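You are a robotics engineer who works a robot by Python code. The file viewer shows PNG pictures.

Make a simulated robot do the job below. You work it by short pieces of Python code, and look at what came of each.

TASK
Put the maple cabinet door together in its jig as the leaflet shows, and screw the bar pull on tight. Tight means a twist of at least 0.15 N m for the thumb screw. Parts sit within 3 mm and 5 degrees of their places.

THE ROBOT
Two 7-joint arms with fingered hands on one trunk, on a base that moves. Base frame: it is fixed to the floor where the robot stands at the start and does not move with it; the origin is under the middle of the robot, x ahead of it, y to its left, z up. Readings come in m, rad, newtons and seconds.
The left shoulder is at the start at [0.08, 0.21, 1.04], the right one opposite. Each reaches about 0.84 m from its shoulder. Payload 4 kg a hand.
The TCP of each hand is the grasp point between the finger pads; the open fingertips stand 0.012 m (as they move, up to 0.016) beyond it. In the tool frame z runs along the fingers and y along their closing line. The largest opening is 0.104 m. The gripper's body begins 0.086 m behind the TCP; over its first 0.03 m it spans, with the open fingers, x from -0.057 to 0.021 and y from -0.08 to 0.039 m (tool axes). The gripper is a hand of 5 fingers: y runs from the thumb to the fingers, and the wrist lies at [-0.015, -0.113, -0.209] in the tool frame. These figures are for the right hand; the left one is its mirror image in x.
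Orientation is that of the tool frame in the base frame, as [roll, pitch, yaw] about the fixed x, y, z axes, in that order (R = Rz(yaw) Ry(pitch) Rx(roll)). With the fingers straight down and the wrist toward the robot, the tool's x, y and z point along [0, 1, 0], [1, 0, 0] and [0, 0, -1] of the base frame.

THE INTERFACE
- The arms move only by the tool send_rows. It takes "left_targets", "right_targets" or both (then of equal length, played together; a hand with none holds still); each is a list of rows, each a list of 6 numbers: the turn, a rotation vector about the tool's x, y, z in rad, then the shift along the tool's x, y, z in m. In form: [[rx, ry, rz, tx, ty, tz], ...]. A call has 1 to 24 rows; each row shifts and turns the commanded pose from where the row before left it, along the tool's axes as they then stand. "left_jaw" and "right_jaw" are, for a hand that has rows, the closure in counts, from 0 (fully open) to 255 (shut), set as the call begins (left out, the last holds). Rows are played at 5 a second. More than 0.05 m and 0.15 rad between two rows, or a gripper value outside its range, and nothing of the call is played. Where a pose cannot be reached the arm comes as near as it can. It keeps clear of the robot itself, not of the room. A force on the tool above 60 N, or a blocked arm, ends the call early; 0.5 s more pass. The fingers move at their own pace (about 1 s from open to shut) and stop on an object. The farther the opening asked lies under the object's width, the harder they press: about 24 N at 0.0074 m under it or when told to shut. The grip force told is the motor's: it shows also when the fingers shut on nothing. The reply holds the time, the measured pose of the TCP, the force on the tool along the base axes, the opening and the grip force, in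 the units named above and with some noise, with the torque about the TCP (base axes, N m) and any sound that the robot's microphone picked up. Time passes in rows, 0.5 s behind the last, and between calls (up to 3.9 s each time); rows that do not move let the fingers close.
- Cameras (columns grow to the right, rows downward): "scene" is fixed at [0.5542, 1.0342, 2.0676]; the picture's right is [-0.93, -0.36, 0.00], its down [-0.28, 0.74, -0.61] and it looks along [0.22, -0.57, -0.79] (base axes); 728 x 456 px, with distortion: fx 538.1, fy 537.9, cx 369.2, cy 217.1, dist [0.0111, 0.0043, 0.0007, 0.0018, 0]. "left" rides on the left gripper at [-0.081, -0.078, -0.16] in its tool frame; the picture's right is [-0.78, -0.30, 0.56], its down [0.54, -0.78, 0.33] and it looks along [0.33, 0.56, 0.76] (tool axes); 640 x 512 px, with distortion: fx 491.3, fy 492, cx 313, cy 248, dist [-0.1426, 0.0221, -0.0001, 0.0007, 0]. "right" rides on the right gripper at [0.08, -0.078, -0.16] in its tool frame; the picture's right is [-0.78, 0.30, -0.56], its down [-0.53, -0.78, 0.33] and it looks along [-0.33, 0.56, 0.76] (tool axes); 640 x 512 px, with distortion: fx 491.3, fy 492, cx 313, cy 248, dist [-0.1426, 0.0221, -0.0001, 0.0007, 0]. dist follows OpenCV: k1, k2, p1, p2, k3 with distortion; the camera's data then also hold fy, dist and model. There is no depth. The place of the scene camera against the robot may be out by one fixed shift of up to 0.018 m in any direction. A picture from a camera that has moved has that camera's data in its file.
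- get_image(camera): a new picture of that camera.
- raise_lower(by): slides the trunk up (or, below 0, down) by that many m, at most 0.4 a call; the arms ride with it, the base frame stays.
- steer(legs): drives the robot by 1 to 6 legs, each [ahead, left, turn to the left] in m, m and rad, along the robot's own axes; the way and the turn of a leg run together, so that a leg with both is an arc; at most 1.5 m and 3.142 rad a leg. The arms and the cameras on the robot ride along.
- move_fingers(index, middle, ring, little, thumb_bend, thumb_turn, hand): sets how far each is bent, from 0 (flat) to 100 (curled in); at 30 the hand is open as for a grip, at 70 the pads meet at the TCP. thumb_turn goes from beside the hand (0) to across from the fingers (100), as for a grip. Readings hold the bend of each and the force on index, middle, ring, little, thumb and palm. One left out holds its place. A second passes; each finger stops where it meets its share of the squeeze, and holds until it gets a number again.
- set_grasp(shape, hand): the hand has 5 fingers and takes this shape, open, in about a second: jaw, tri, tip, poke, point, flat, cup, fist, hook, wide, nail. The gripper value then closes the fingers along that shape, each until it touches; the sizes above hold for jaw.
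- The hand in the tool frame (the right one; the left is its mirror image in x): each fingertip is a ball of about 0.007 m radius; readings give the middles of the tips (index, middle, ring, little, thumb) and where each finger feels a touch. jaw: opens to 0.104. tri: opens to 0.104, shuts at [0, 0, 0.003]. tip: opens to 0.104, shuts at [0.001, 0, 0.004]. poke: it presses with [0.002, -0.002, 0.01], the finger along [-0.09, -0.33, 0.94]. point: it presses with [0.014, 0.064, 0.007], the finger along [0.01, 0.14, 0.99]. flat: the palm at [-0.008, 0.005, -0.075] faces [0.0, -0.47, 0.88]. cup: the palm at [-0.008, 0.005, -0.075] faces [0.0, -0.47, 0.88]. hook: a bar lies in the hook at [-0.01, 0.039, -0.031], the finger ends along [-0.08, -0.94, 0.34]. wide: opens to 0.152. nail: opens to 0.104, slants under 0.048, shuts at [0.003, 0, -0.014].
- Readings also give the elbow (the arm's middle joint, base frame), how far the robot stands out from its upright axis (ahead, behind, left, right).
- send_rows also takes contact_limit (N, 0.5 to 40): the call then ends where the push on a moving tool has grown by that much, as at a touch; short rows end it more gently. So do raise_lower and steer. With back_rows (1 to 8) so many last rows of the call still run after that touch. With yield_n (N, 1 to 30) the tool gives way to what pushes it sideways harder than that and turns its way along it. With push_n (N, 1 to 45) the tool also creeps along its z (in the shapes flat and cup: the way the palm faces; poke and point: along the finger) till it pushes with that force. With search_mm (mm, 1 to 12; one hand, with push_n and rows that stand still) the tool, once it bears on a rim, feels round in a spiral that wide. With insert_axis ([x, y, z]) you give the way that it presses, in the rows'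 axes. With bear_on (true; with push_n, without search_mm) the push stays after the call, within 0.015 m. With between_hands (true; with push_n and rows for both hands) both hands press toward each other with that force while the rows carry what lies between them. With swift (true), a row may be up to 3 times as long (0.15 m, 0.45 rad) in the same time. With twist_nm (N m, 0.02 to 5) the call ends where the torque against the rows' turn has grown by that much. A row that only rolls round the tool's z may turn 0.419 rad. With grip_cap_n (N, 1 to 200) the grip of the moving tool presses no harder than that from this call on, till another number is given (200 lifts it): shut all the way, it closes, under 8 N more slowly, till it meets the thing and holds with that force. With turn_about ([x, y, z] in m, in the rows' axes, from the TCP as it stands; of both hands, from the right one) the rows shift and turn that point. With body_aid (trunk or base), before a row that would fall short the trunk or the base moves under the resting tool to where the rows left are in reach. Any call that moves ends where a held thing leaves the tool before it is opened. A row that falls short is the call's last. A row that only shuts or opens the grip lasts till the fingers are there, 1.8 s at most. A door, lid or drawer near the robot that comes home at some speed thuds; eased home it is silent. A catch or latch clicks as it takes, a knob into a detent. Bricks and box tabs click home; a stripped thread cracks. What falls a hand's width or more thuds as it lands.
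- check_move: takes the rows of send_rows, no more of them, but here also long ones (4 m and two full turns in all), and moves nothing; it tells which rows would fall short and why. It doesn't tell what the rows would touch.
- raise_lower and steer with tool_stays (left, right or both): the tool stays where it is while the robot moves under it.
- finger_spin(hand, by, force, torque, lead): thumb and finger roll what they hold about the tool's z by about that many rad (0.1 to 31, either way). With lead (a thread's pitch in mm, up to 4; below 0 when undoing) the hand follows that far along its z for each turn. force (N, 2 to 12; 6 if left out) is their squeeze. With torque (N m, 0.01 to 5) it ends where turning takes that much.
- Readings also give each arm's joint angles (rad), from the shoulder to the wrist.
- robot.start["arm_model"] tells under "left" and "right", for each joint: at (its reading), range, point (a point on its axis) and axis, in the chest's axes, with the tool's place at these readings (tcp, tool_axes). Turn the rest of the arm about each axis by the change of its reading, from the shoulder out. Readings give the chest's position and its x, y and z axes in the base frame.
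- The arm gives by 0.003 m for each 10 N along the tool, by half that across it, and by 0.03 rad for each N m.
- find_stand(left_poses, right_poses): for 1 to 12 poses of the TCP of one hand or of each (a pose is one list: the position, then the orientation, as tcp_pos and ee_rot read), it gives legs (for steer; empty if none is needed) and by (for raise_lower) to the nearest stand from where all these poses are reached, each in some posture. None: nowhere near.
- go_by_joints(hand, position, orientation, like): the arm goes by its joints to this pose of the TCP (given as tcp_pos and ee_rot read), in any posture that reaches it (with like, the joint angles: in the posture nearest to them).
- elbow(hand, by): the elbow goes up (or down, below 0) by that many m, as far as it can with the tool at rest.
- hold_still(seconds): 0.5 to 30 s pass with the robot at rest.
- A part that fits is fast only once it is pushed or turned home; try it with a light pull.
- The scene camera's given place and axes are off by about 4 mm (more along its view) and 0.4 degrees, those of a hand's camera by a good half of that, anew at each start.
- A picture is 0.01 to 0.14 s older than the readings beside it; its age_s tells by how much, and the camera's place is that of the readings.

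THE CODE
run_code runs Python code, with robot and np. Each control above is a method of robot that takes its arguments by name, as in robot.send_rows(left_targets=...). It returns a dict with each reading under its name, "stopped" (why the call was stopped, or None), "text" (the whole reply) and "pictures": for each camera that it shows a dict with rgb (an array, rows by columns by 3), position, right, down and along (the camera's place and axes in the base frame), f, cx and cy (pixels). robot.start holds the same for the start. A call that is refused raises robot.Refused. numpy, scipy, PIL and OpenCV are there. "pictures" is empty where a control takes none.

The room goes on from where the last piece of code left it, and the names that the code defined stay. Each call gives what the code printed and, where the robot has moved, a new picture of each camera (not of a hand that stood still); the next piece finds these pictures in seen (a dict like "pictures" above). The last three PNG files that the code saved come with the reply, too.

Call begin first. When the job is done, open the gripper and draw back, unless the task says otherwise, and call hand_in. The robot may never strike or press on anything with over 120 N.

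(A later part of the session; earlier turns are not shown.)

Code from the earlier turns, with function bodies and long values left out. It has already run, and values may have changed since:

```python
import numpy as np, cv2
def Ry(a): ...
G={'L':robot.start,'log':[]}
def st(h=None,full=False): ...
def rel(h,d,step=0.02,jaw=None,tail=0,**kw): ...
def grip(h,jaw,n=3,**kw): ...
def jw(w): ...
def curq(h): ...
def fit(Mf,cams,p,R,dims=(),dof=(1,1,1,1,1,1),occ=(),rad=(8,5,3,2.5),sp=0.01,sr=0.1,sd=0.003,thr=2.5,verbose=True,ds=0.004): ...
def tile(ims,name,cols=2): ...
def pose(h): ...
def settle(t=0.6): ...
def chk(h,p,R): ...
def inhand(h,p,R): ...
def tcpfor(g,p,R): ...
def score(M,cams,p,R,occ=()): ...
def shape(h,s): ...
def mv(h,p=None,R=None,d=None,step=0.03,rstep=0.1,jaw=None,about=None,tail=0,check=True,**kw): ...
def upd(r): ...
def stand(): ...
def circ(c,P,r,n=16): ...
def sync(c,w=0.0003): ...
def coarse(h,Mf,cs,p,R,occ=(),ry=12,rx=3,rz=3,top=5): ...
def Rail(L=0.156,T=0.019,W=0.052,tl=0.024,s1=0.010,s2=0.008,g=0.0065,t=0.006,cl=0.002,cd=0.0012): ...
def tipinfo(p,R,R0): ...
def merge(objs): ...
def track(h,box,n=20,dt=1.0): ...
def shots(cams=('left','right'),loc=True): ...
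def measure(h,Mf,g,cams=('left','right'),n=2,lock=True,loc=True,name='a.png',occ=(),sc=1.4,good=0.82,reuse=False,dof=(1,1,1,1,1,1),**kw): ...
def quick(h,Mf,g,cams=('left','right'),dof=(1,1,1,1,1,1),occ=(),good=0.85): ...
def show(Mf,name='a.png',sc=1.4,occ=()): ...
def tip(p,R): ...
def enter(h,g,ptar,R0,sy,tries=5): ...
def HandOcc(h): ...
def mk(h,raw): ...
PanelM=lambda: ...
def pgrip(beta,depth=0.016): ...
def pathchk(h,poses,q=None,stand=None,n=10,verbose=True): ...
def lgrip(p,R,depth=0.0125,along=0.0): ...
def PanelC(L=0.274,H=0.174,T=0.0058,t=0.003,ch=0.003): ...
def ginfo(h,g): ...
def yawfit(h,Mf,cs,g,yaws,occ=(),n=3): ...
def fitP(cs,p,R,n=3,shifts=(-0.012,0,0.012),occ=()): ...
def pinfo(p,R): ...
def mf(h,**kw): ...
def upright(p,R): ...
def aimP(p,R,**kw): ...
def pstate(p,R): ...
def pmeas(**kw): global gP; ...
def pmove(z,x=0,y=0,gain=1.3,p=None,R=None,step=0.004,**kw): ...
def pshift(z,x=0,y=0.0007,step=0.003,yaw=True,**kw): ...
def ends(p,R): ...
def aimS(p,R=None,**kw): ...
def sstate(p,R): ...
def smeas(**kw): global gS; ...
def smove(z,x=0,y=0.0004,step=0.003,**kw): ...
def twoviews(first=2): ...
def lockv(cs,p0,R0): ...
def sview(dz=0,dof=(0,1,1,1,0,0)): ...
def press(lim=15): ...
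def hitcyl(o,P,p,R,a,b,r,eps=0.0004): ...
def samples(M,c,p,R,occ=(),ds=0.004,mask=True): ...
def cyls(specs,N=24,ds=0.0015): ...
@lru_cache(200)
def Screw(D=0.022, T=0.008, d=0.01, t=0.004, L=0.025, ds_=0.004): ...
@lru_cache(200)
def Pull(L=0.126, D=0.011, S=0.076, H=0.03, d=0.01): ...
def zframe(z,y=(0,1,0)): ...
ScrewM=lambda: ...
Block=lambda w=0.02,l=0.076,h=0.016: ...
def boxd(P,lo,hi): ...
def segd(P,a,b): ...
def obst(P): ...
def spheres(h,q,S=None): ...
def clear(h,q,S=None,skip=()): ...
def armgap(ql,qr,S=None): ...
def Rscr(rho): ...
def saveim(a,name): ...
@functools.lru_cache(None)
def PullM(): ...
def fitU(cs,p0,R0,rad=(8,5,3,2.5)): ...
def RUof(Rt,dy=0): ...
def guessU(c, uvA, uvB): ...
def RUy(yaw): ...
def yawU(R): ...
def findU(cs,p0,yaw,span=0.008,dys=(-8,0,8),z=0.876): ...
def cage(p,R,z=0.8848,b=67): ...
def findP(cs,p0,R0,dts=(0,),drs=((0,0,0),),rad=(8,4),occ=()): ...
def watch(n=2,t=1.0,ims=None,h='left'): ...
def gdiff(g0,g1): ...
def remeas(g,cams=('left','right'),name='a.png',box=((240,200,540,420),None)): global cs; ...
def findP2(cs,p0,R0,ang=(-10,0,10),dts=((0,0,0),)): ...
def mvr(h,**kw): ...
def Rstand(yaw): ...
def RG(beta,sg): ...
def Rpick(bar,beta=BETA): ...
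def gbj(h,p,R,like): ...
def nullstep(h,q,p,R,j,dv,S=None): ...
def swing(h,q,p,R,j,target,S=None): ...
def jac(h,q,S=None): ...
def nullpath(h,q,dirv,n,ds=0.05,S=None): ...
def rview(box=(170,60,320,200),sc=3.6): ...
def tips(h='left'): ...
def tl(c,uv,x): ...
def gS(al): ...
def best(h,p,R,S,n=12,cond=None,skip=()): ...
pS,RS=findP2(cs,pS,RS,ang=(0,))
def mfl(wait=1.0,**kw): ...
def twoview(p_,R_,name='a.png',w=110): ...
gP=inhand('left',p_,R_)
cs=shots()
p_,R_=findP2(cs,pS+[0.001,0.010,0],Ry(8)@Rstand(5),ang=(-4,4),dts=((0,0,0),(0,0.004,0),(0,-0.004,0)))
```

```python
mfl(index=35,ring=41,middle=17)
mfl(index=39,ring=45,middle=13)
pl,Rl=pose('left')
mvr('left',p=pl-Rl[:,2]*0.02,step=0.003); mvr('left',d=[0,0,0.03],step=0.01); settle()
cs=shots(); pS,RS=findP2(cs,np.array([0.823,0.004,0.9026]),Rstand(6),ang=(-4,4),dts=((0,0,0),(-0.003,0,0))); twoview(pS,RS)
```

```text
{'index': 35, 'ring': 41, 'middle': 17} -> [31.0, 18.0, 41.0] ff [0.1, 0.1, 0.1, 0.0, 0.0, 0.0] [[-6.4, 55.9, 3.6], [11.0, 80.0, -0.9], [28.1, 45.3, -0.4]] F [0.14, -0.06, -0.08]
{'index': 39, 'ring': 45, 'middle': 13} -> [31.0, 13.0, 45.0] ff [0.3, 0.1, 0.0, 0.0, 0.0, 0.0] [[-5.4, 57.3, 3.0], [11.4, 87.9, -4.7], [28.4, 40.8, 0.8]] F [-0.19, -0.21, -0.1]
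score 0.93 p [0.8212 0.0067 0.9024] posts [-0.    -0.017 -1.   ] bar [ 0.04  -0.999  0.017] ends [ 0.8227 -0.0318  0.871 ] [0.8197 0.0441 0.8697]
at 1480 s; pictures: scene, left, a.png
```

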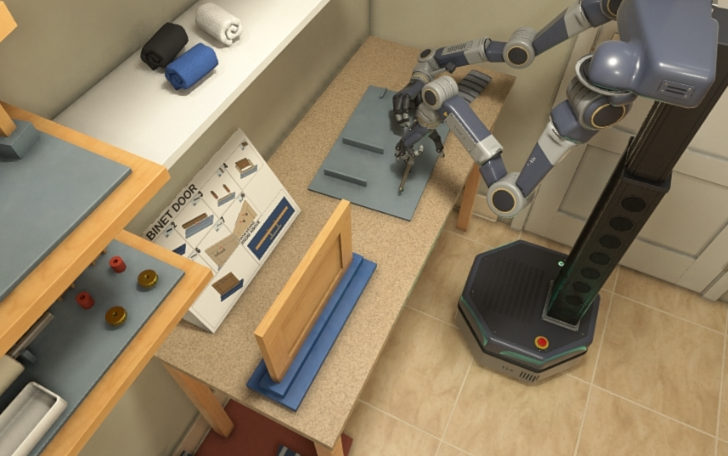

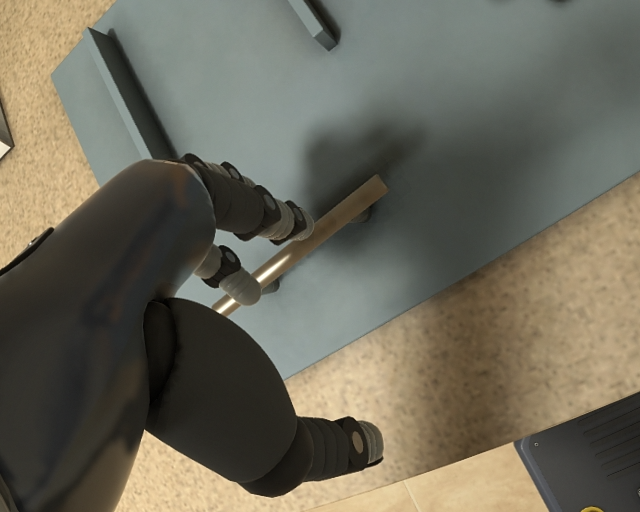

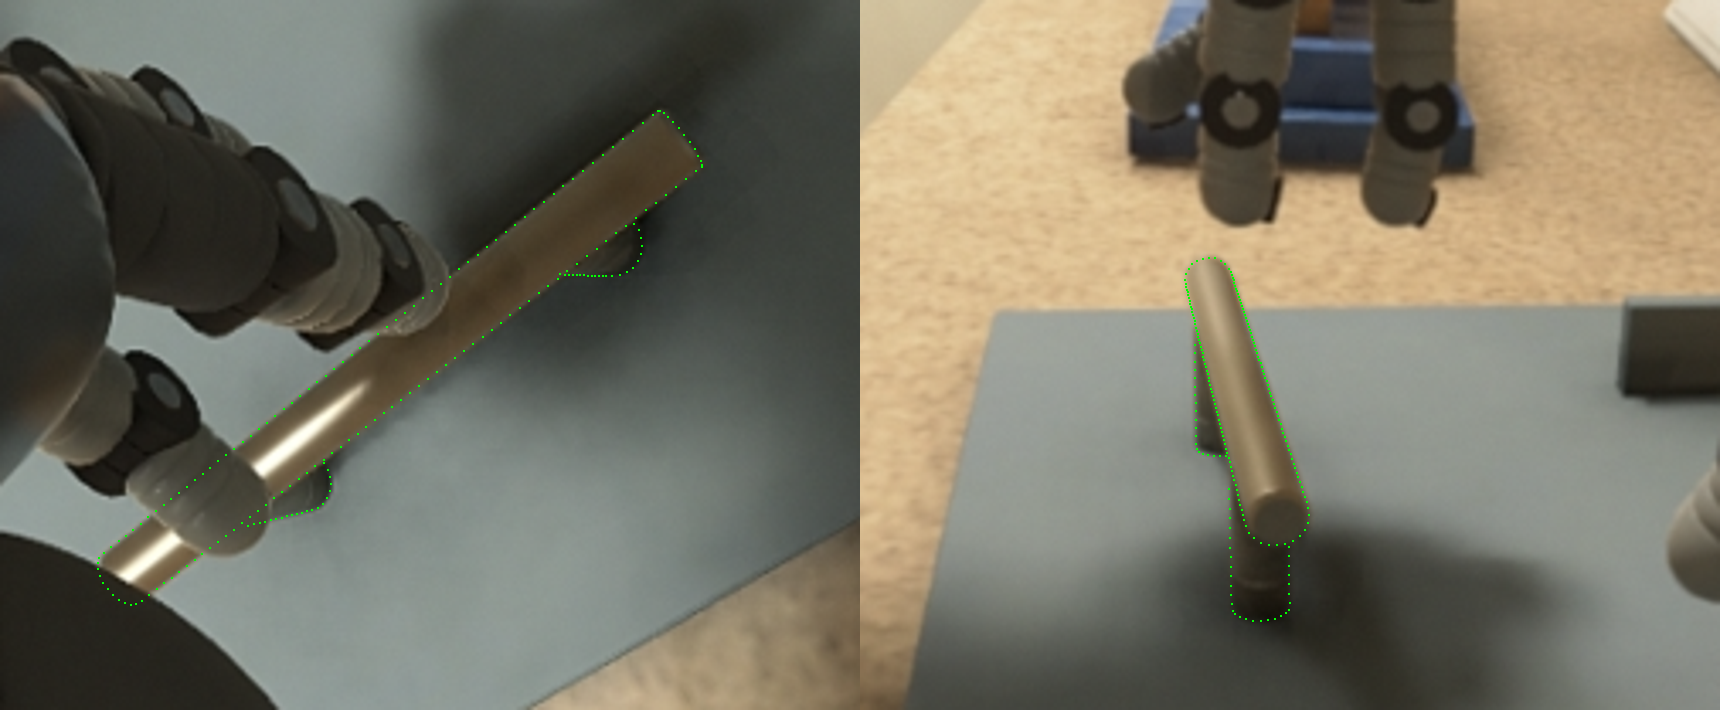

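```python
def gT(al,bar=(0.0,0.0,0.003)):
    a=np.radians(al); z=np.array([0,np.cos(a),np.sin(a)]); y=np.array([-1.,0,0]); return (np.array(bar),np.c_[np.cross(y,z),y,z])
RS=Rstand(2.3); pS[2]=0.9026
mvr('left',d=[0,0,0.03],step=0.01)
shape('left','tri'); upd(robot.hold_still(seconds=1.0))
mfl(index=60,middle=60,thumb_bend=60,thumb_turn=100,wait=1.5); print(G['L']['left_bend'],tips())
for al in (40,45,50):
    pk,Rk=tcpfor(gT(al),pS,RS)
    q,w,m=pathchk('left',[(pk-Rk[:,2]*0.05+[0,0,0.03],Rk),(pk,Rk)])
    print(al,clear('left',q),armgap(q,curq('right')),chk('left',pk-Rk[:,2]*0.05,Rk))
```

```text
{'index': 60, 'middle': 60, 'thumb_bend': 60, 'thumb_turn': 100} -> [60.0, 60.0, 95.0] ff [0.1, 0.1, 0.1, 0.0, 0.0, 0.1] [[-6.5, 20.0, 4.5], [10.8, 19.9, 4.0], [25.3, -6.5, -55.6]] F [0.11, 0.1, -0.1]
[60.0, 60.0, 95.0, 96.0, 59.0, 100.0] [[ -6.5  20.    4.5]
 [ 10.8  19.9   4. ]
 [ 25.3  -6.5 -55.6]
 [ 36.1  -8.3 -61.9]
 [ -0.5 -20.7   3.1]]
left [0.862 0.008 0.967] err 0.0000 margin 0.26 q [ 0.3   1.24 -1.5   0.63  1.41 -1.55  0.42] elbow [0.684 0.156 1.251]
left [0.823 0.007 0.905] err 0.0000 margin 0.26 q [ 0.38  1.1  -1.54  0.75  1.33 -1.45  0.48] elbow [0.662 0.171 1.214]
40 (0.012, 'table', 13) 0.09531558580131566 every row is in reach
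left [0.859 0.008 0.97 ] err 0.0000 margin 0.25 q [ 0.4   1.23 -1.51  0.83  1.35 -1.5   0.52] elbow [0.674 0.182 1.249]
left [0.823 0.007 0.905] err 0.0000 margin 0.25 q [ 0.46  1.09 -1.57  0.9   1.27 -1.4   0.56] elbow [0.652 0.19  1.212]
45 (0.017, 'table', 13) 0.09965972837458112 every row is in reach
left [0.855 0.008 0.973] err 0.0000 margin 0.25 q [ 0.48  1.22 -1.53  0.99  1.28 -1.46  0.61] elbow [0.662 0.202 1.246]
left [0.823 0.007 0.905] err 0.0000 margin 0.25 q [ 0.53  1.08 -1.6   1.03  1.19 -1.35  0.64] elbow [0.641 0.205 1.209]
50 (0.022, 'table', 13) 0.10466728368638645 every row is in reach
at 1486 s; pictures: scene, left
```

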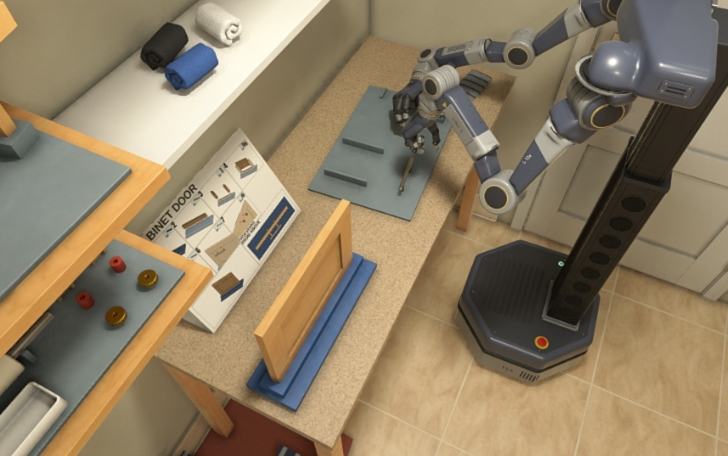

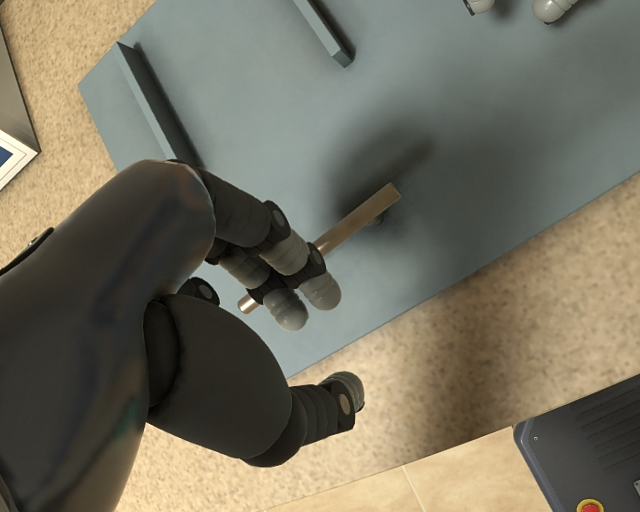

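```python
ALP=40
pk,Rk=tcpfor(gT(ALP),pS,RS)
mv('left',p=pk-Rk[:,2]*0.045+[0,0,0.04],R=Rk,step=0.015,rstep=0.06)
mv('left',p=pk-Rk[:,2]*0.03,R=Rk,step=0.008); settle()
mfl(index=63,middle=63,thumb_bend=63,thumb_turn=100)
cs=shots(); p_,R_=findP2(cs,pS,RS,ang=(0,)); print(inhand('left',p_,R_)[0])
pS=np.array([p_[0],p_[1],p_[2]]); pk,Rk=tcpfor(gT(ALP),pS,RS)
mv('left',p=pk,R=Rk,step=0.002); settle(); st('left')
cs=shots(); p_,R_=findP2(cs,pS,RS,ang=(0,)); print(inhand('left',p_,R_)[0]); twoview(p_,R_)
```

```text
{'index': 63, 'middle': 63, 'thumb_bend': 63, 'thumb_turn': 100} -> [63.0, 63.0, 95.0] ff [0.0, 0.1, 0.0, 0.0, 0.0, 0.1] [[-5.9, 15.6, 3.8], [11.2, 16.3, 3.5], [25.3, -6.5, -55.6]] F [-0.08, 0.23, -0.02]
score 0.90 p [0.8211 0.0056 0.9029] posts [ 0.001 -0.01  -1.   ] bar [ 0.044 -0.999  0.01 ] ends [ 0.8228 -0.0327  0.8713] [0.8195 0.0433 0.8706]
[-0.0009 -0.0004  0.0326]
left p [0.8235 0.0057 0.9056] z [-0.766 -0.033 -0.642] y [ 0.641  0.025 -0.767] F [0.7, 0.3, -0.1] T [0.02, 0.01, -0.01] open 0.0185 g 0.1 ff [0.0, 0.0, 0.1, 0.0, 0.1, 0.0]
score 0.83 p [0.8213 0.0065 0.9022] posts [ 0.004 -0.007 -1.   ] bar [ 0.047 -0.999  0.007] ends [ 0.8232 -0.0317  0.8705] [0.8196 0.0443 0.8699]
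[0.0016 0.001  0.0039]
at 1496 s; pictures: scene, left, a.png
```

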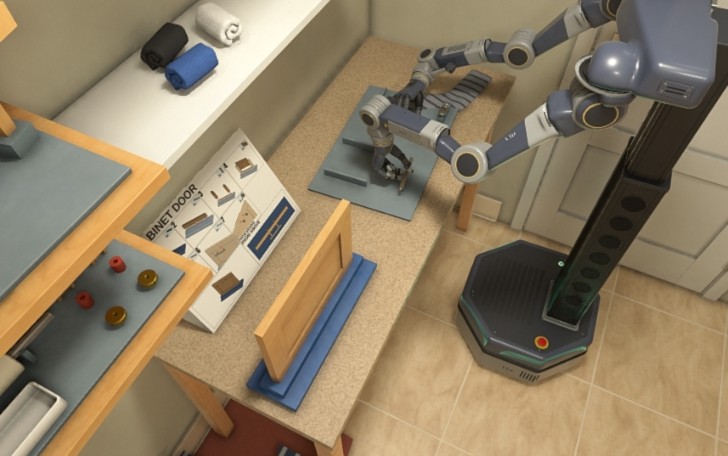

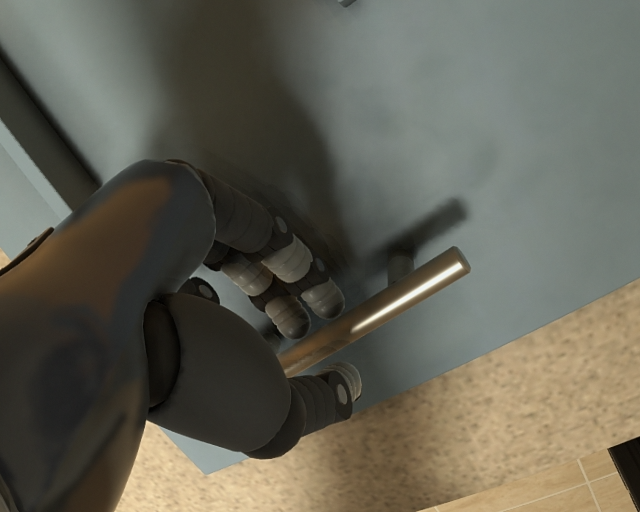

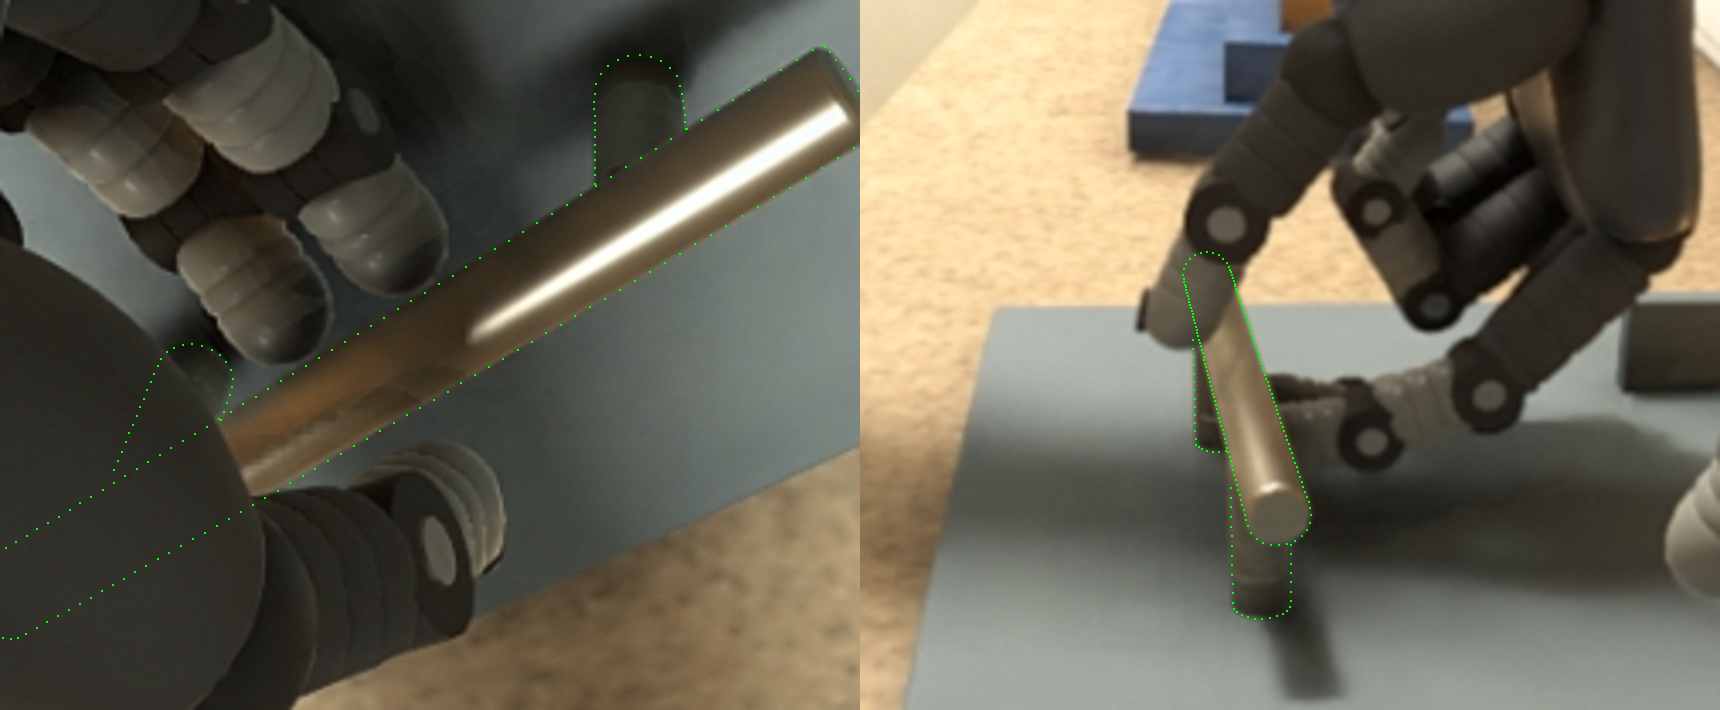

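```python
pl,Rl=pose('left')
rel('left',Rl@np.array([0.001,0.0006,0.0007]),step=0.001); settle()
def mfe(b,h='left',wait=1.0,bt=None):
    upd(robot.move_fingers(hand=h,index=b,middle=b,thumb_bend=b if bt is None else bt,thumb_turn=100)); upd(robot.hold_still(seconds=wait)); L=G['L']
    print(b,'->',[L[h+'_bend'][i] for i in (0,1,4)],'ff',[L[h+'_finger forces'][i] for i in (0,1,4)],tips(h)[[0,1,4]].tolist(),'F',L[h+'_mean force'])
for b in (65,66,67,67.5,68):
    mfe(b)
cs=shots(); p_,R_=findP2(cs,pS,RS,ang=(-3,3)); print(inhand('left',p_,R_)); twoview(p_,R_)
```

```text
65 -> [64.0, 65.0, 64.0] ff [0.0, 0.0, 0.0] [[-6.4, 14.1, 4.3], [10.9, 14.0, 4.6], [-0.4, -13.3, 2.4]] F [0.22, 0.11, -0.05]
66 -> [66.0, 66.0, 65.0] ff [0.0, 0.1, 0.1] [[-6.1, 12.4, 3.8], [11.4, 11.8, 4.0], [-1.2, -14.4, 2.9]] F [-0.12, -0.14, 0.01]
67 -> [67.0, 68.0, 64.0] ff [1.6, 1.4, 2.2] [[-6.6, 10.5, 3.9], [11.8, 9.5, 3.0], [0.1, -11.7, 1.5]] F [0.03, 0.22, 0.25]
67.5 -> [69.0, 69.0, 63.0] ff [0.1, 0.8, 0.1] [[-7.1, 10.6, 3.4], [11.4, 9.3, 3.4], [0.7, -16.0, 2.1]] F [-0.06, -0.18, -0.46]
68 -> [67.0, 67.0, 70.0] ff [1.4, 0.4, 0.9] [[-8.0, 11.1, 3.8], [11.5, 10.8, 3.7], [-0.1, -8.6, 3.7]] F [0.04, 0.01, 0.18]
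score 0.83 p [0.8243 0.0077 0.8982] posts [-0.15  -0.125 -0.981] bar [-0.089 -0.986  0.139] ends [ 0.8161 -0.0337  0.8721] [0.8229 0.0412 0.8616]
(array([0.0018, 0.0051, 0.0027]), array([[-0.1493, -0.9821, -0.1148],
       [ 0.7331, -0.1879,  0.6537],
       [-0.6635,  0.0135,  0.748 ]]))
at 1508 s; pictures: scene, left, a.png
```

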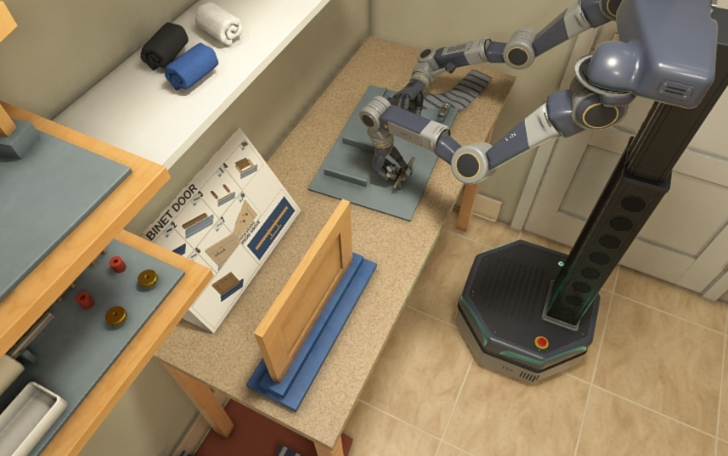

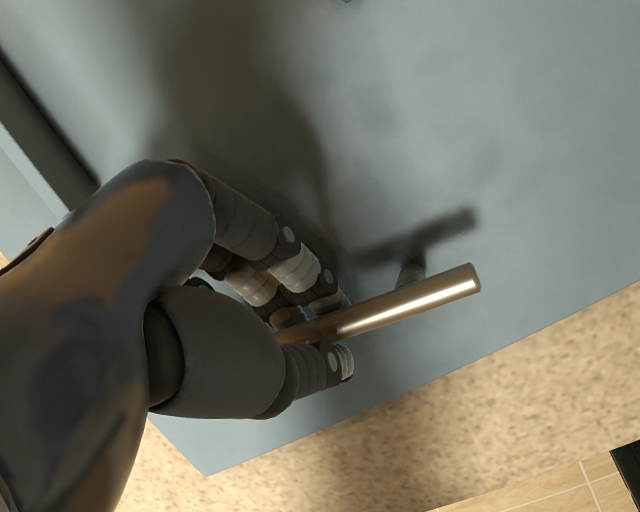

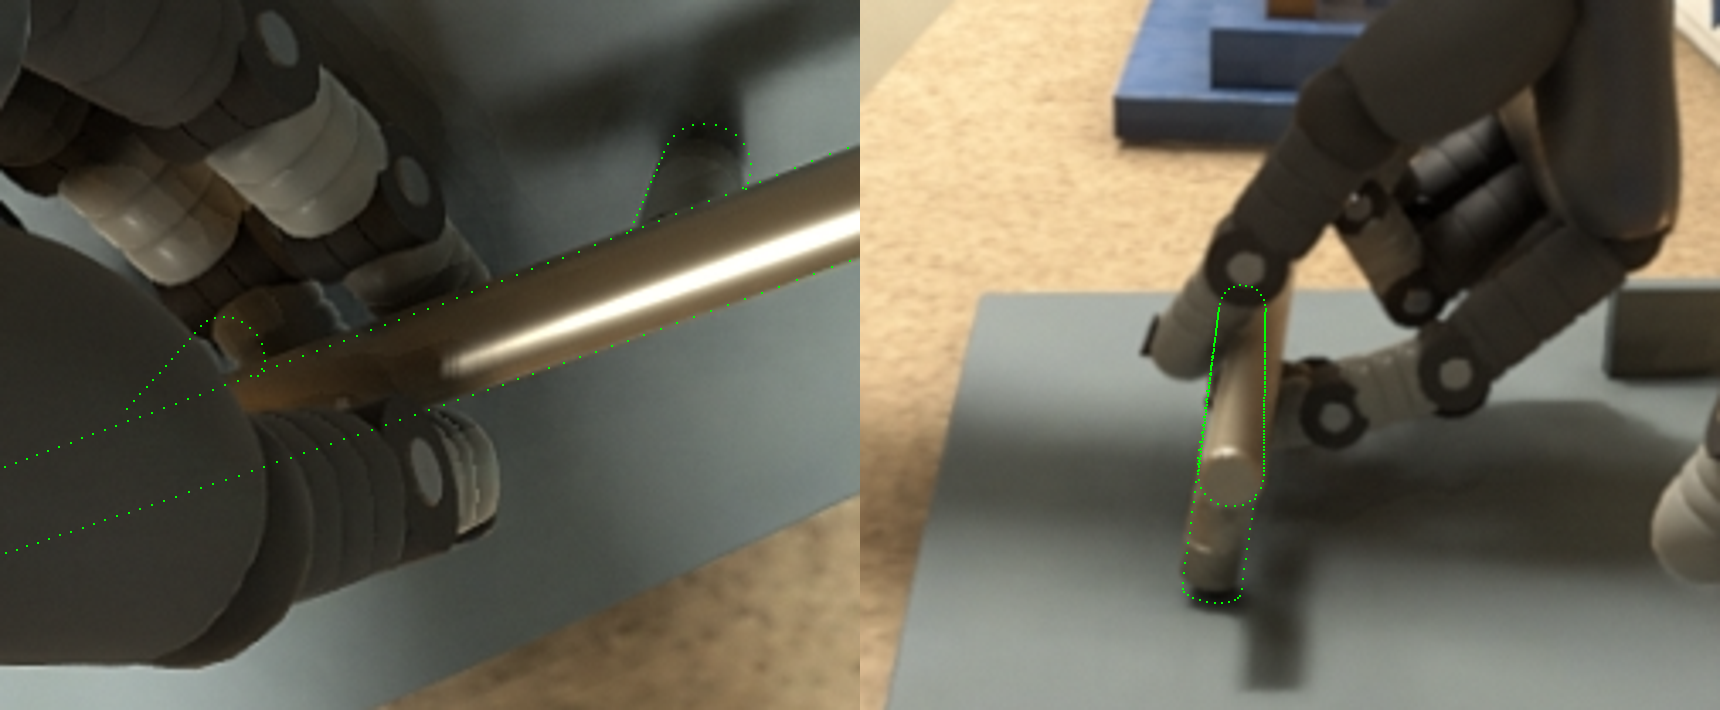

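```python
ims=[]
def rv_(box,sc=3.4): return rview(box,sc)
for i in range(6):
    watch(1,0.5); ims.append(rview((110,150,260,340),2.8))
tile(ims,'a.png',cols=3)
print(G['L']['text'])
```

```text
[67.0, 67.0, 95.0, 96.0, 70.0, 100.0] [1.4, 0.4, 0.0, 0.0, 0.8, 0.1] [[-8.0, 11.1, 3.8], [11.5, 10.8, 3.7], [1.1, -7.8, 3.8]] [-0.43, -0.26, 0.32]
    [67.0, 67.0, 95.0, 96.0, 70.0, 100.0] [1.4, 0.4, 0.0, 0.1, 0.9, 0.1] [[-8.0, 11.1, 3.8], [11.5, 10.8, 3.7], [1.1, -7.8, 3.8]] [-0.19, -0.45, -0.16]
    [67.0, 67.0, 95.0, 96.0, 70.0, 100.0] [1.3, 0.4, 0.1, 0.0, 0.9, 0.0] [[-8.0, 11.1, 3.8], [11.5, 10.8, 3.7], [1.1, -7.8, 3.8]] [0.07, 0.12, 0.29]
    [67.0, 67.0, 95.0, 96.0, 70.0, 100.0] [1.4, 0.4, 0.0, 0.0, 0.9, 0.1] [[-8.0, 11.1, 3.8], [11.5, 10.8, 3.7], [1.1, -7.8, 3.8]] [-0.08, -0.26, -0.14]
    [67.0, 67.0, 95.0, 96.0, 70.0, 100.0] [1.4, 0.4, 0.1, 0.0, 0.9, 0.1] [[-8.0, 11.1, 3.8], [11.5, 10.8, 3.7], [1.1, -7.8, 3.8]] [-0.14, -0.2, -0.4]
    [67.0, 67.0, 95.0, 96.0, 70.0, 100.0] [1.3, 0.4, 0.1, 0.0, 0.9, 0.0] [[-8.0, 11.1, 3.8], [11.5, 10.8, 3.7], [1.1, -7.8, 3.8]] [-0.02, -0.04, -0.33]
time: 1510.8
left_tcp_pos: [0.822, 0.0066, 0.9034]
left_ee_rot: [-2.265, 0.004, 1.614]
left_ft_force: [-0.3, 0.4, 0.7]
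left_mean force: [-0.02, -0.04, -0.33]
left_torque: [-0.01, 0.0, -0.03]
left_opening: 0.0046
left_grasp_force: 1.5
left_shape: fingers
left_bend: [67.0, 67.0, 95.0, 96.0, 70.0, 100.0]
left_finger forces: [1.3, 0.4, 0.1, 0.0, 0.9, 0.0]
left_fingertips: [[-0.008, 0.0111, 0.0038], [0.0115, 0.0108, 0.0037], [0.0253, -0.0065, -0.0556], [0.0361, -0.0083, -0.0619], [0.0011, -0.0078, 0.0038]]
left_touch: [[-0.008, 0.0053, -0.0007], [0.0109, 0.0075, -0.0008], -, -, [-0.0012, -0.0034, -0.003]]
left_joint angles: [0.243, 0.84, -0.733, 0.77, 0.604, -1.689, 0.335]
left_elbow: [0.6232, 0.1179, 1.1355]
right_tcp_pos: [0.866, -0.1669, 0.9326]
right_ee_rot: [2.45, -0.56, 2.926]
right_ft_force: [0.6, 0.4, -0.1]
right_mean force: [-0.16, -0.08, 0.22]
right_torque: [0.01, 0.01, 0.0]
right_opening: 0.0263
right_grasp_force: 0.1
right_shape: fingers
right_bend: [61.0, 60.0, 95.0, 96.0, 60.0, 100.0]
right_finger forces: [0.0, 0.0, 0.0, 0.0, 0.0, 0.0]
right_fingertips: [[0.0059, 0.0196, 0.0037], [-0.0109, 0.0201, 0.0044], [-0.0246, -0.0068, -0.0547], [-0.036, -0.0086, -0.0616], [0.0007, -0.0212, 0.0042]]
right_joint angles: [0.038, 0.826, 0.021, 0.232, 1.382, -1.473, -1.506]
right_elbow: [0.6028, -0.3698, 1.1344]
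trunk travel left (down, up): [-0.725, 0.115]
robot x, y, heading: [0.3249, -0.1394, -0.047]
stands out: [0.628, 0.27, 0.344, 0.277]
chest position: [0.3303, -0.1402, 1.3491]
chest axes: [[0.999, -0.0455, -0.0034], [0.0455, 0.999, -0.0002], [0.0034, 0.0001, 1.0]]
at 1511 s; pictures: scene, a.png
```

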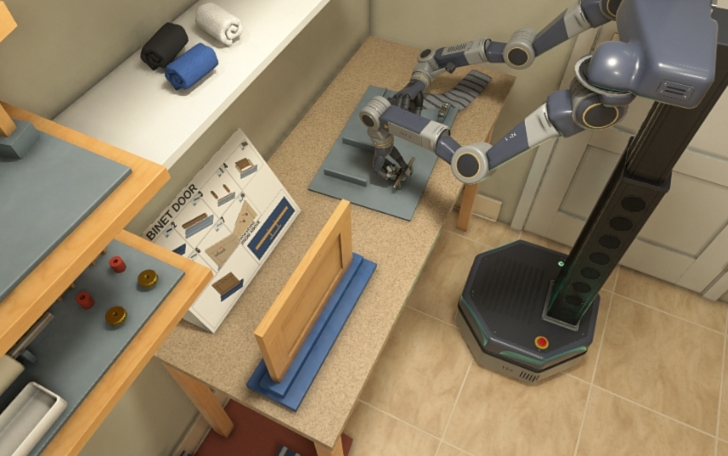

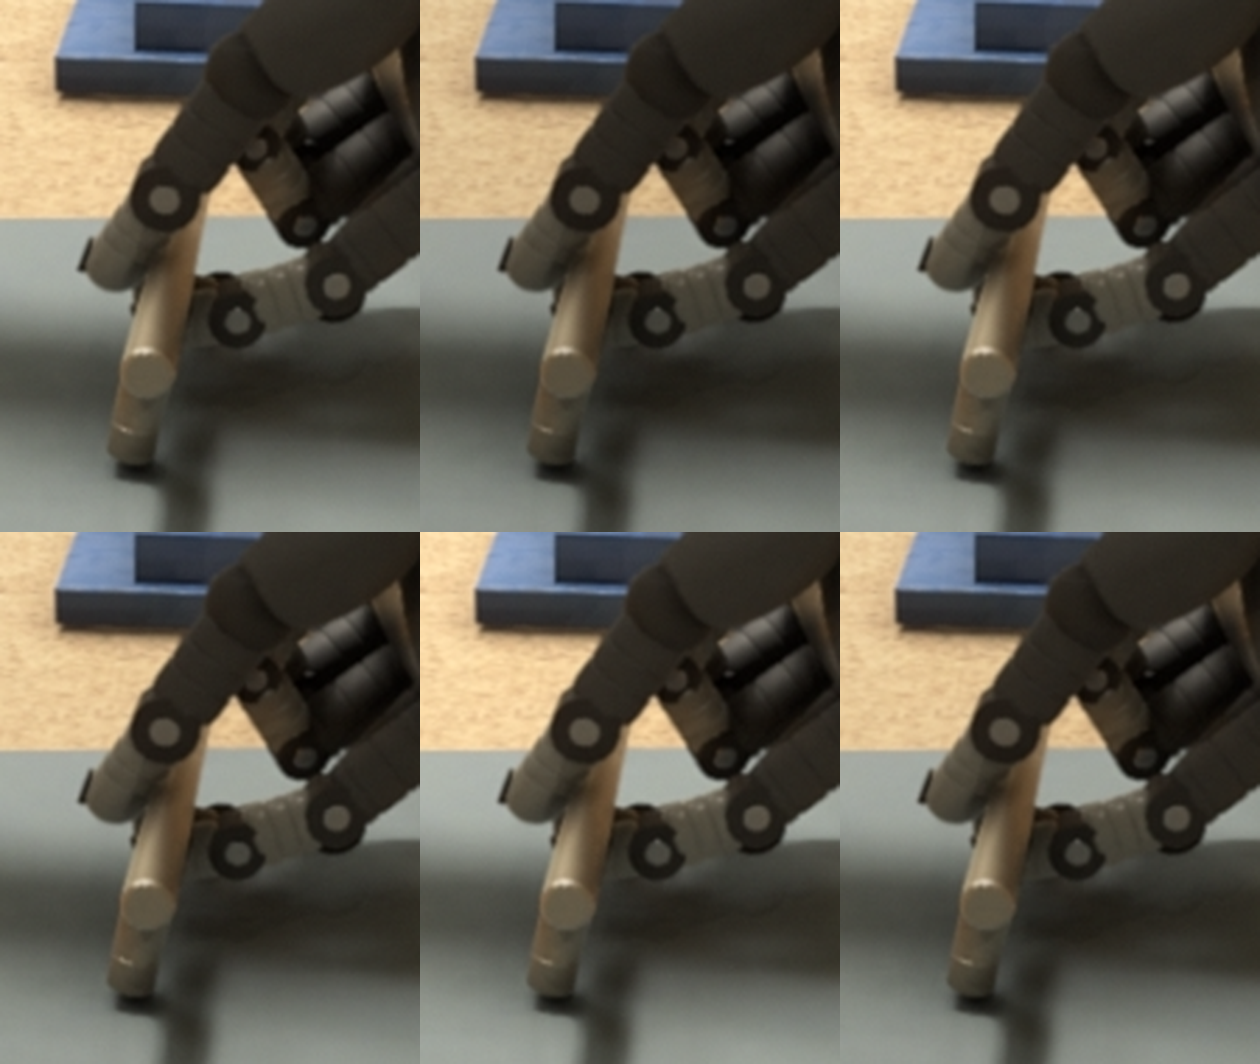

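```python
mvr('left',d=[-0.004,0,0],step=0.001); settle()
mfe(65); mfe(61)
cs=shots(); p_,R_=findP2(cs,pS,Rstand(-5),ang=(-4,4),dts=((0,0,0),(0.003,0,0))); print(inhand('left',p_,R_)[0]); twoview(p_,R_)
```

```text
65 -> [65.0, 65.0, 65.0] ff [0.0, 0.0, 0.1] [[-6.5, 14.7, 4.2], [10.4, 14.6, 4.5], [-0.1, -14.7, 3.2]] F [-0.07, 0.18, -0.09]
61 -> [61.0, 61.0, 62.0] ff [0.0, 0.1, 0.0] [[-6.5, 17.8, 3.6], [10.9, 18.7, 4.2], [0.5, -20.1, 3.2]] F [0.05, 0.16, 0.12]
score 0.89 p [0.8218 0.0075 0.9056] posts [-0.095  0.044 -0.995] bar [-0.157 -0.987 -0.029] ends [ 0.8128 -0.0286  0.8727] [0.8247 0.0464 0.8748]
[ 0.0014 -0.0002 -0.0037]
at 1517 s; pictures: scene, left, a.png
```

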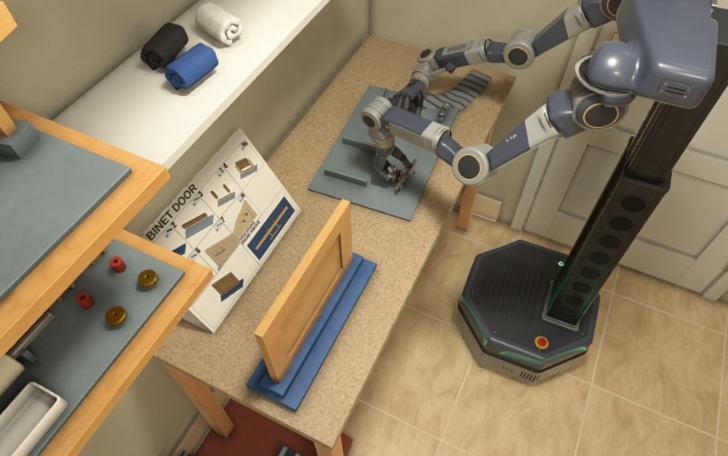

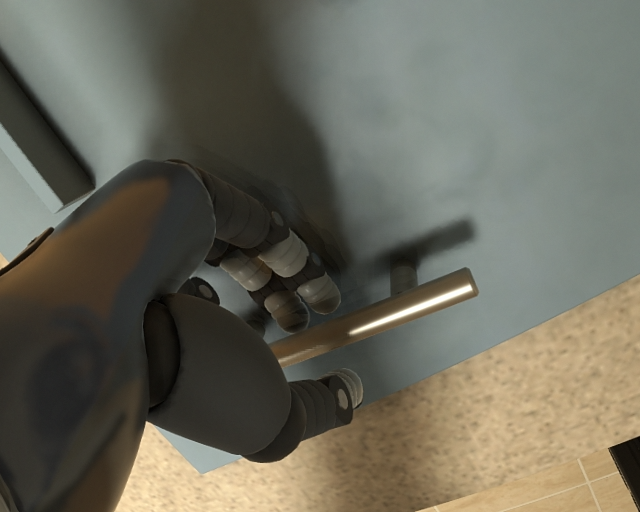

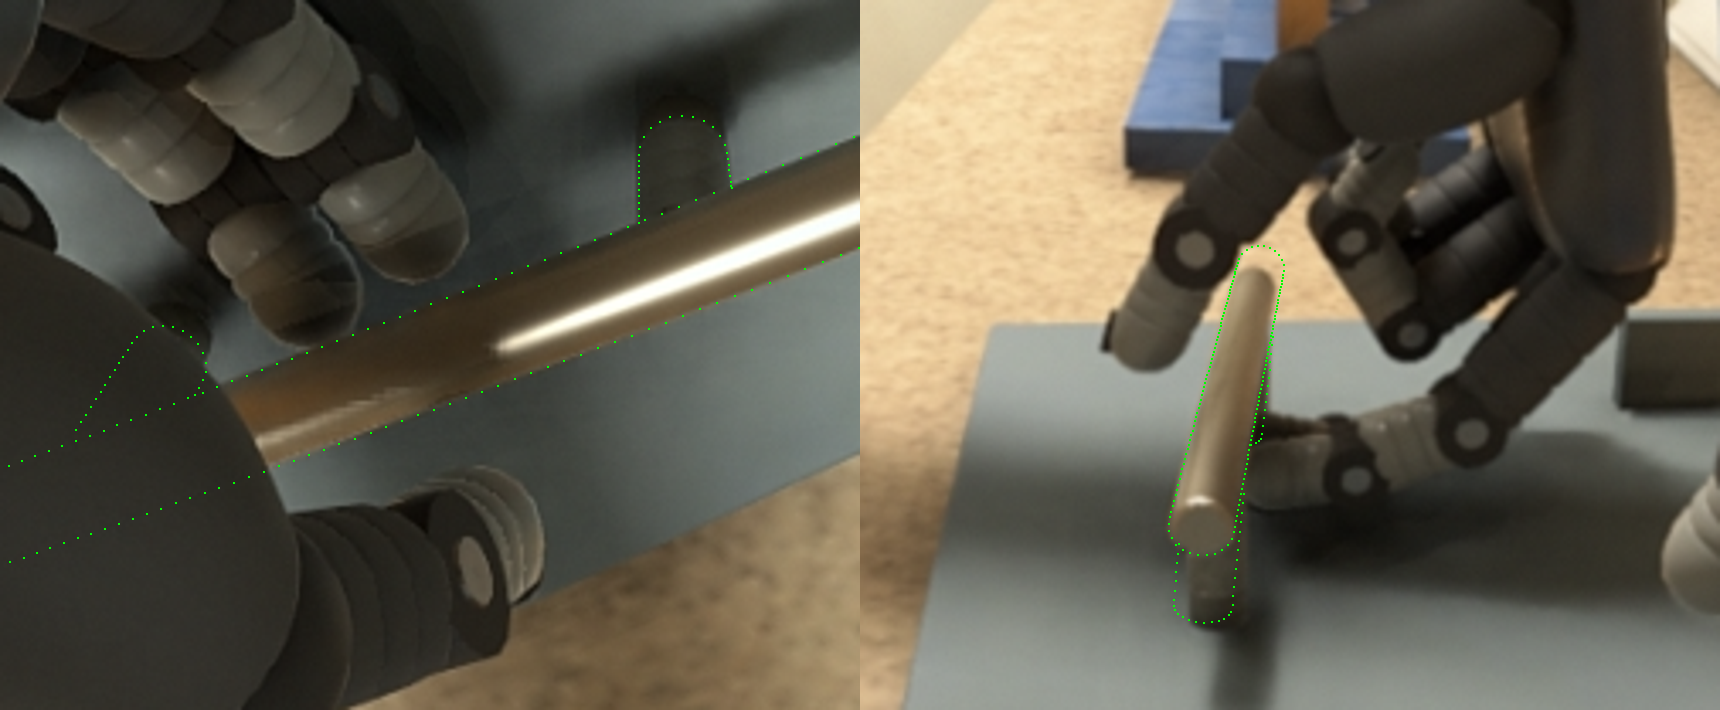

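```python
def findS(cs,p0,yaw,z=0.9026):
    best=[]
    for dy in (-3,0,3):
        for dt in ((0,0,0),(0.003,0,0),(-0.003,0,0),(0,0.004,0),(0,-0.004,0)):
            try: p_,R_,_=fit(PullM,cs,np.array([p0[0],p0[1],z])+dt,Rstand(yaw+dy),dof=(1,1,0,0,0,1),verbose=False,rad=(8,4,3))
            except Exception: continue
            best.append((score(PullM(),cs,p_,R_),p_,R_))
    best.sort(key=lambda t:-t[0]); s,p_,R_=best[0]
    yw=np.degrees(np.arctan2(R_[1,0],R_[0,0])); print('stand score %.2f'%s,p_.round(4),'yaw %.1f'%yw); return p_,R_,yw
pS,RS,yw=findS(cs,[0.819,0.007],-8)
grip('left',jw(0.024),4); print(G['L']['left_shape'],tips()[[0,1,4]].tolist())
pk,Rk=tcpfor(gT(40,(0,0,0.0045)),pS,RS)
mv('left',p=pk,R=Rk,step=0.001,rstep=0.02); settle()
grip('left',jw(0.017),4); settle(); print(tips()[[0,1,4]].tolist())
cs=shots(); pS,RS,yw=findS(cs,pS,yw); print(inhand('left',pS,RS)[0]); twoview(pS,RS)
```

```text
stand score 0.85 [0.8208 0.0078 0.9026] yaw -8.5
tri [[-9.0, 19.2, 3.6], [9.1, 19.1, 4.7], [0.5, -20.1, 3.2]]
[[-9.2, 16.3, 3.9], [8.3, 15.7, 4.3], [0.1, -16.9, 3.1]]
stand score 0.82 [0.8215 0.0083 0.9026] yaw -7.9
[0.0003 0.0002 0.0041]
at 1523 s; pictures: scene, left, a.png
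```

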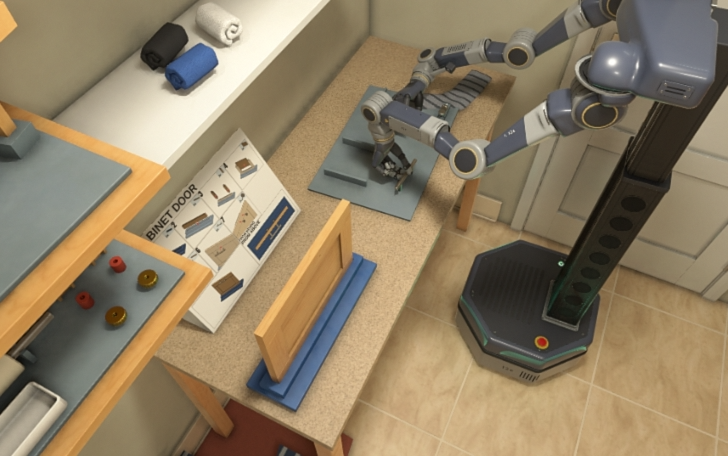

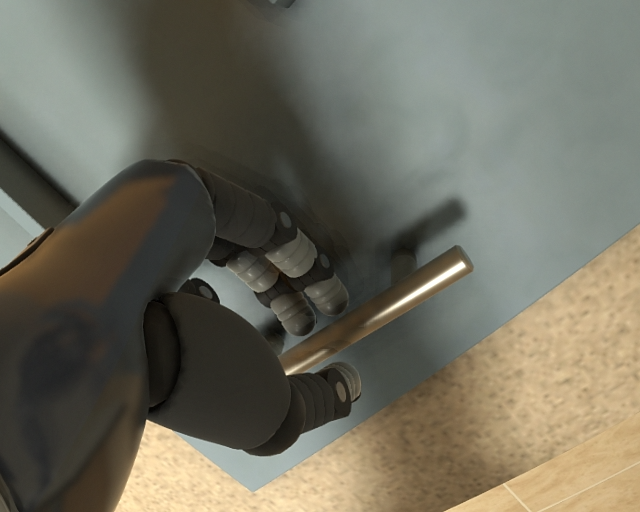

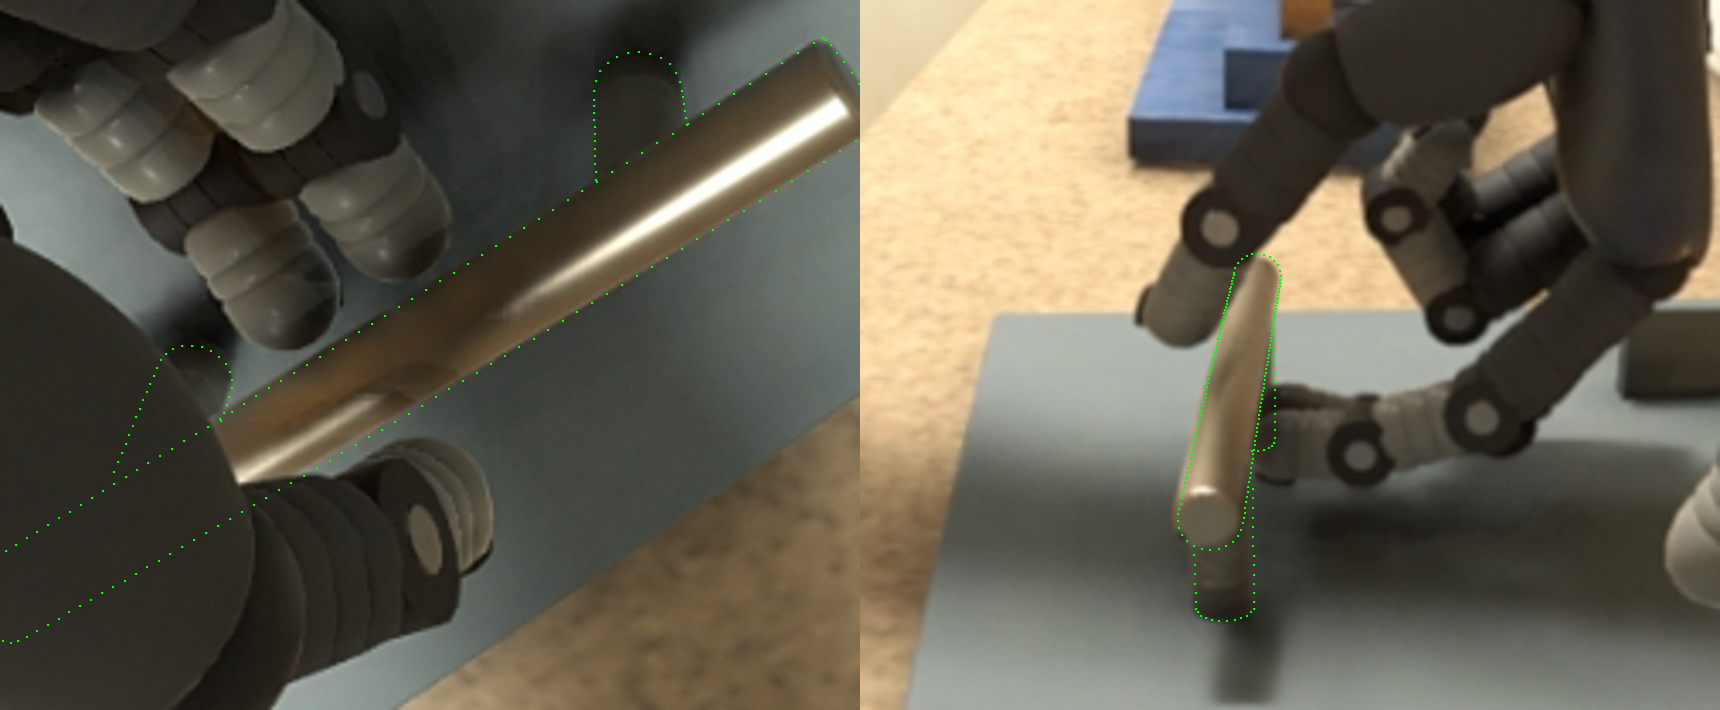

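```python
def tch(h='left'):
    L=G['L']; t=L.get(h+'_touch')
    import re
    line=[l for l in L['text'].split('\n') if l.startswith(h+'_touch')]
    if not line: return '-'
    return re.sub(r'-?\d\.\d+',lambda m:'%.1f'%(float(m.group(0))*1000),line[0].split(':',1)[1])
def w2(n=2,t=0.5,h='left'):
    for i in range(n):
        upd(robot.hold_still(seconds=t)); L=G['L']
        print('  ff',[L[h+'_finger forces'][i] for i in (0,1,4)],'tips',tips(h)[[0,1,4]].tolist(),'touch',tch(h),'F',L[h+'_mean force'])
grip('left',255,3,grip_cap_n=6); print(G['L']['left_finger forces'],tch())
w2(6,0.5)
cs=shots(); p_,R_=findP2(cs,pS,RS,ang=(-3,3)); gP=inhand('left',p_,R_); print(gP); twoview(p_,R_)
```

```text
[3.0, 3.6, 0.0, 0.0, 6.5, 0.0]  [[-8.4, 5.2, 5.1], [7.3, 6.0, 5.4], -, -, [0.3, -6.2, 4.5]]
  ff [3.0, 3.4, 6.4] tips [[-8.6, 10.5, 4.2], [8.1, 9.8, 4.0], [-0.2, -10.5, 2.4]] touch  [[-8.3, 4.9, 4.7], [7.8, 5.0, 4.9], -, -, [0.2, -5.8, 4.4]] F [0.05, 0.43, -0.13]
  ff [2.9, 3.5, 6.3] tips [[-8.6, 10.5, 4.2], [8.1, 9.8, 4.0], [-0.2, -10.5, 2.4]] touch  [[-8.5, 5.0, 5.1], [9.0, 4.5, 4.1], -, -, [0.2, -5.7, 5.4]] F [-0.02, 0.19, -0.25]
  ff [2.9, 3.5, 6.5] tips [[-8.6, 10.5, 4.2], [8.1, 9.8, 4.0], [-0.2, -10.5, 2.4]] touch  [[-8.6, 5.2, 5.4], [8.2, 5.1, 5.9], -, -, [-0.3, -5.9, 5.2]] F [0.21, 0.17, -0.3]
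  ff [3.0, 3.6, 6.4] tips [[-8.6, 10.5, 4.2], [8.1, 9.8, 4.0], [-0.2, -10.5, 2.4]] touch  [[-9.0, 5.9, 4.6], [7.6, 4.6, 5.2], -, -, [0.1, -5.9, 5.0]] F [0.36, 0.15, 0.43]
  ff [3.0, 3.5, 6.4] tips [[-8.6, 10.5, 4.2], [8.1, 9.8, 4.0], [-0.2, -10.5, 2.4]] touch  [[-8.8, 4.6, 4.3], [8.0, 5.2, 4.6], -, -, [0.1, -5.9, 5.7]] F [-0.25, 0.26, -0.01]
  ff [2.9, 3.5, 6.3] tips [[-8.6, 10.5, 4.2], [8.1, 9.8, 4.0], [-0.2, -10.5, 2.4]] touch  [[-9.2, 5.2, 4.4], [7.7, 5.3, 4.8], -, -, [-0.2, -6.6, 4.8]] F [-0.27, 0.62, -0.02]
score 0.80 p [0.8191 0.0095 0.9004] posts [ 0.036 -0.034 -0.999] bar [-0.155 -0.988  0.028] ends [ 0.8143 -0.0291  0.8696] [0.8261 0.046  0.8674]
(array([0.0012, 0.0001, 0.0075]), array([[-0.0043, -0.9996, -0.0278],
       [ 0.6114, -0.0246,  0.7909],
       [-0.7913, -0.0136,  0.6113]]))
at 1528 s; pictures: scene, left, a.png
```

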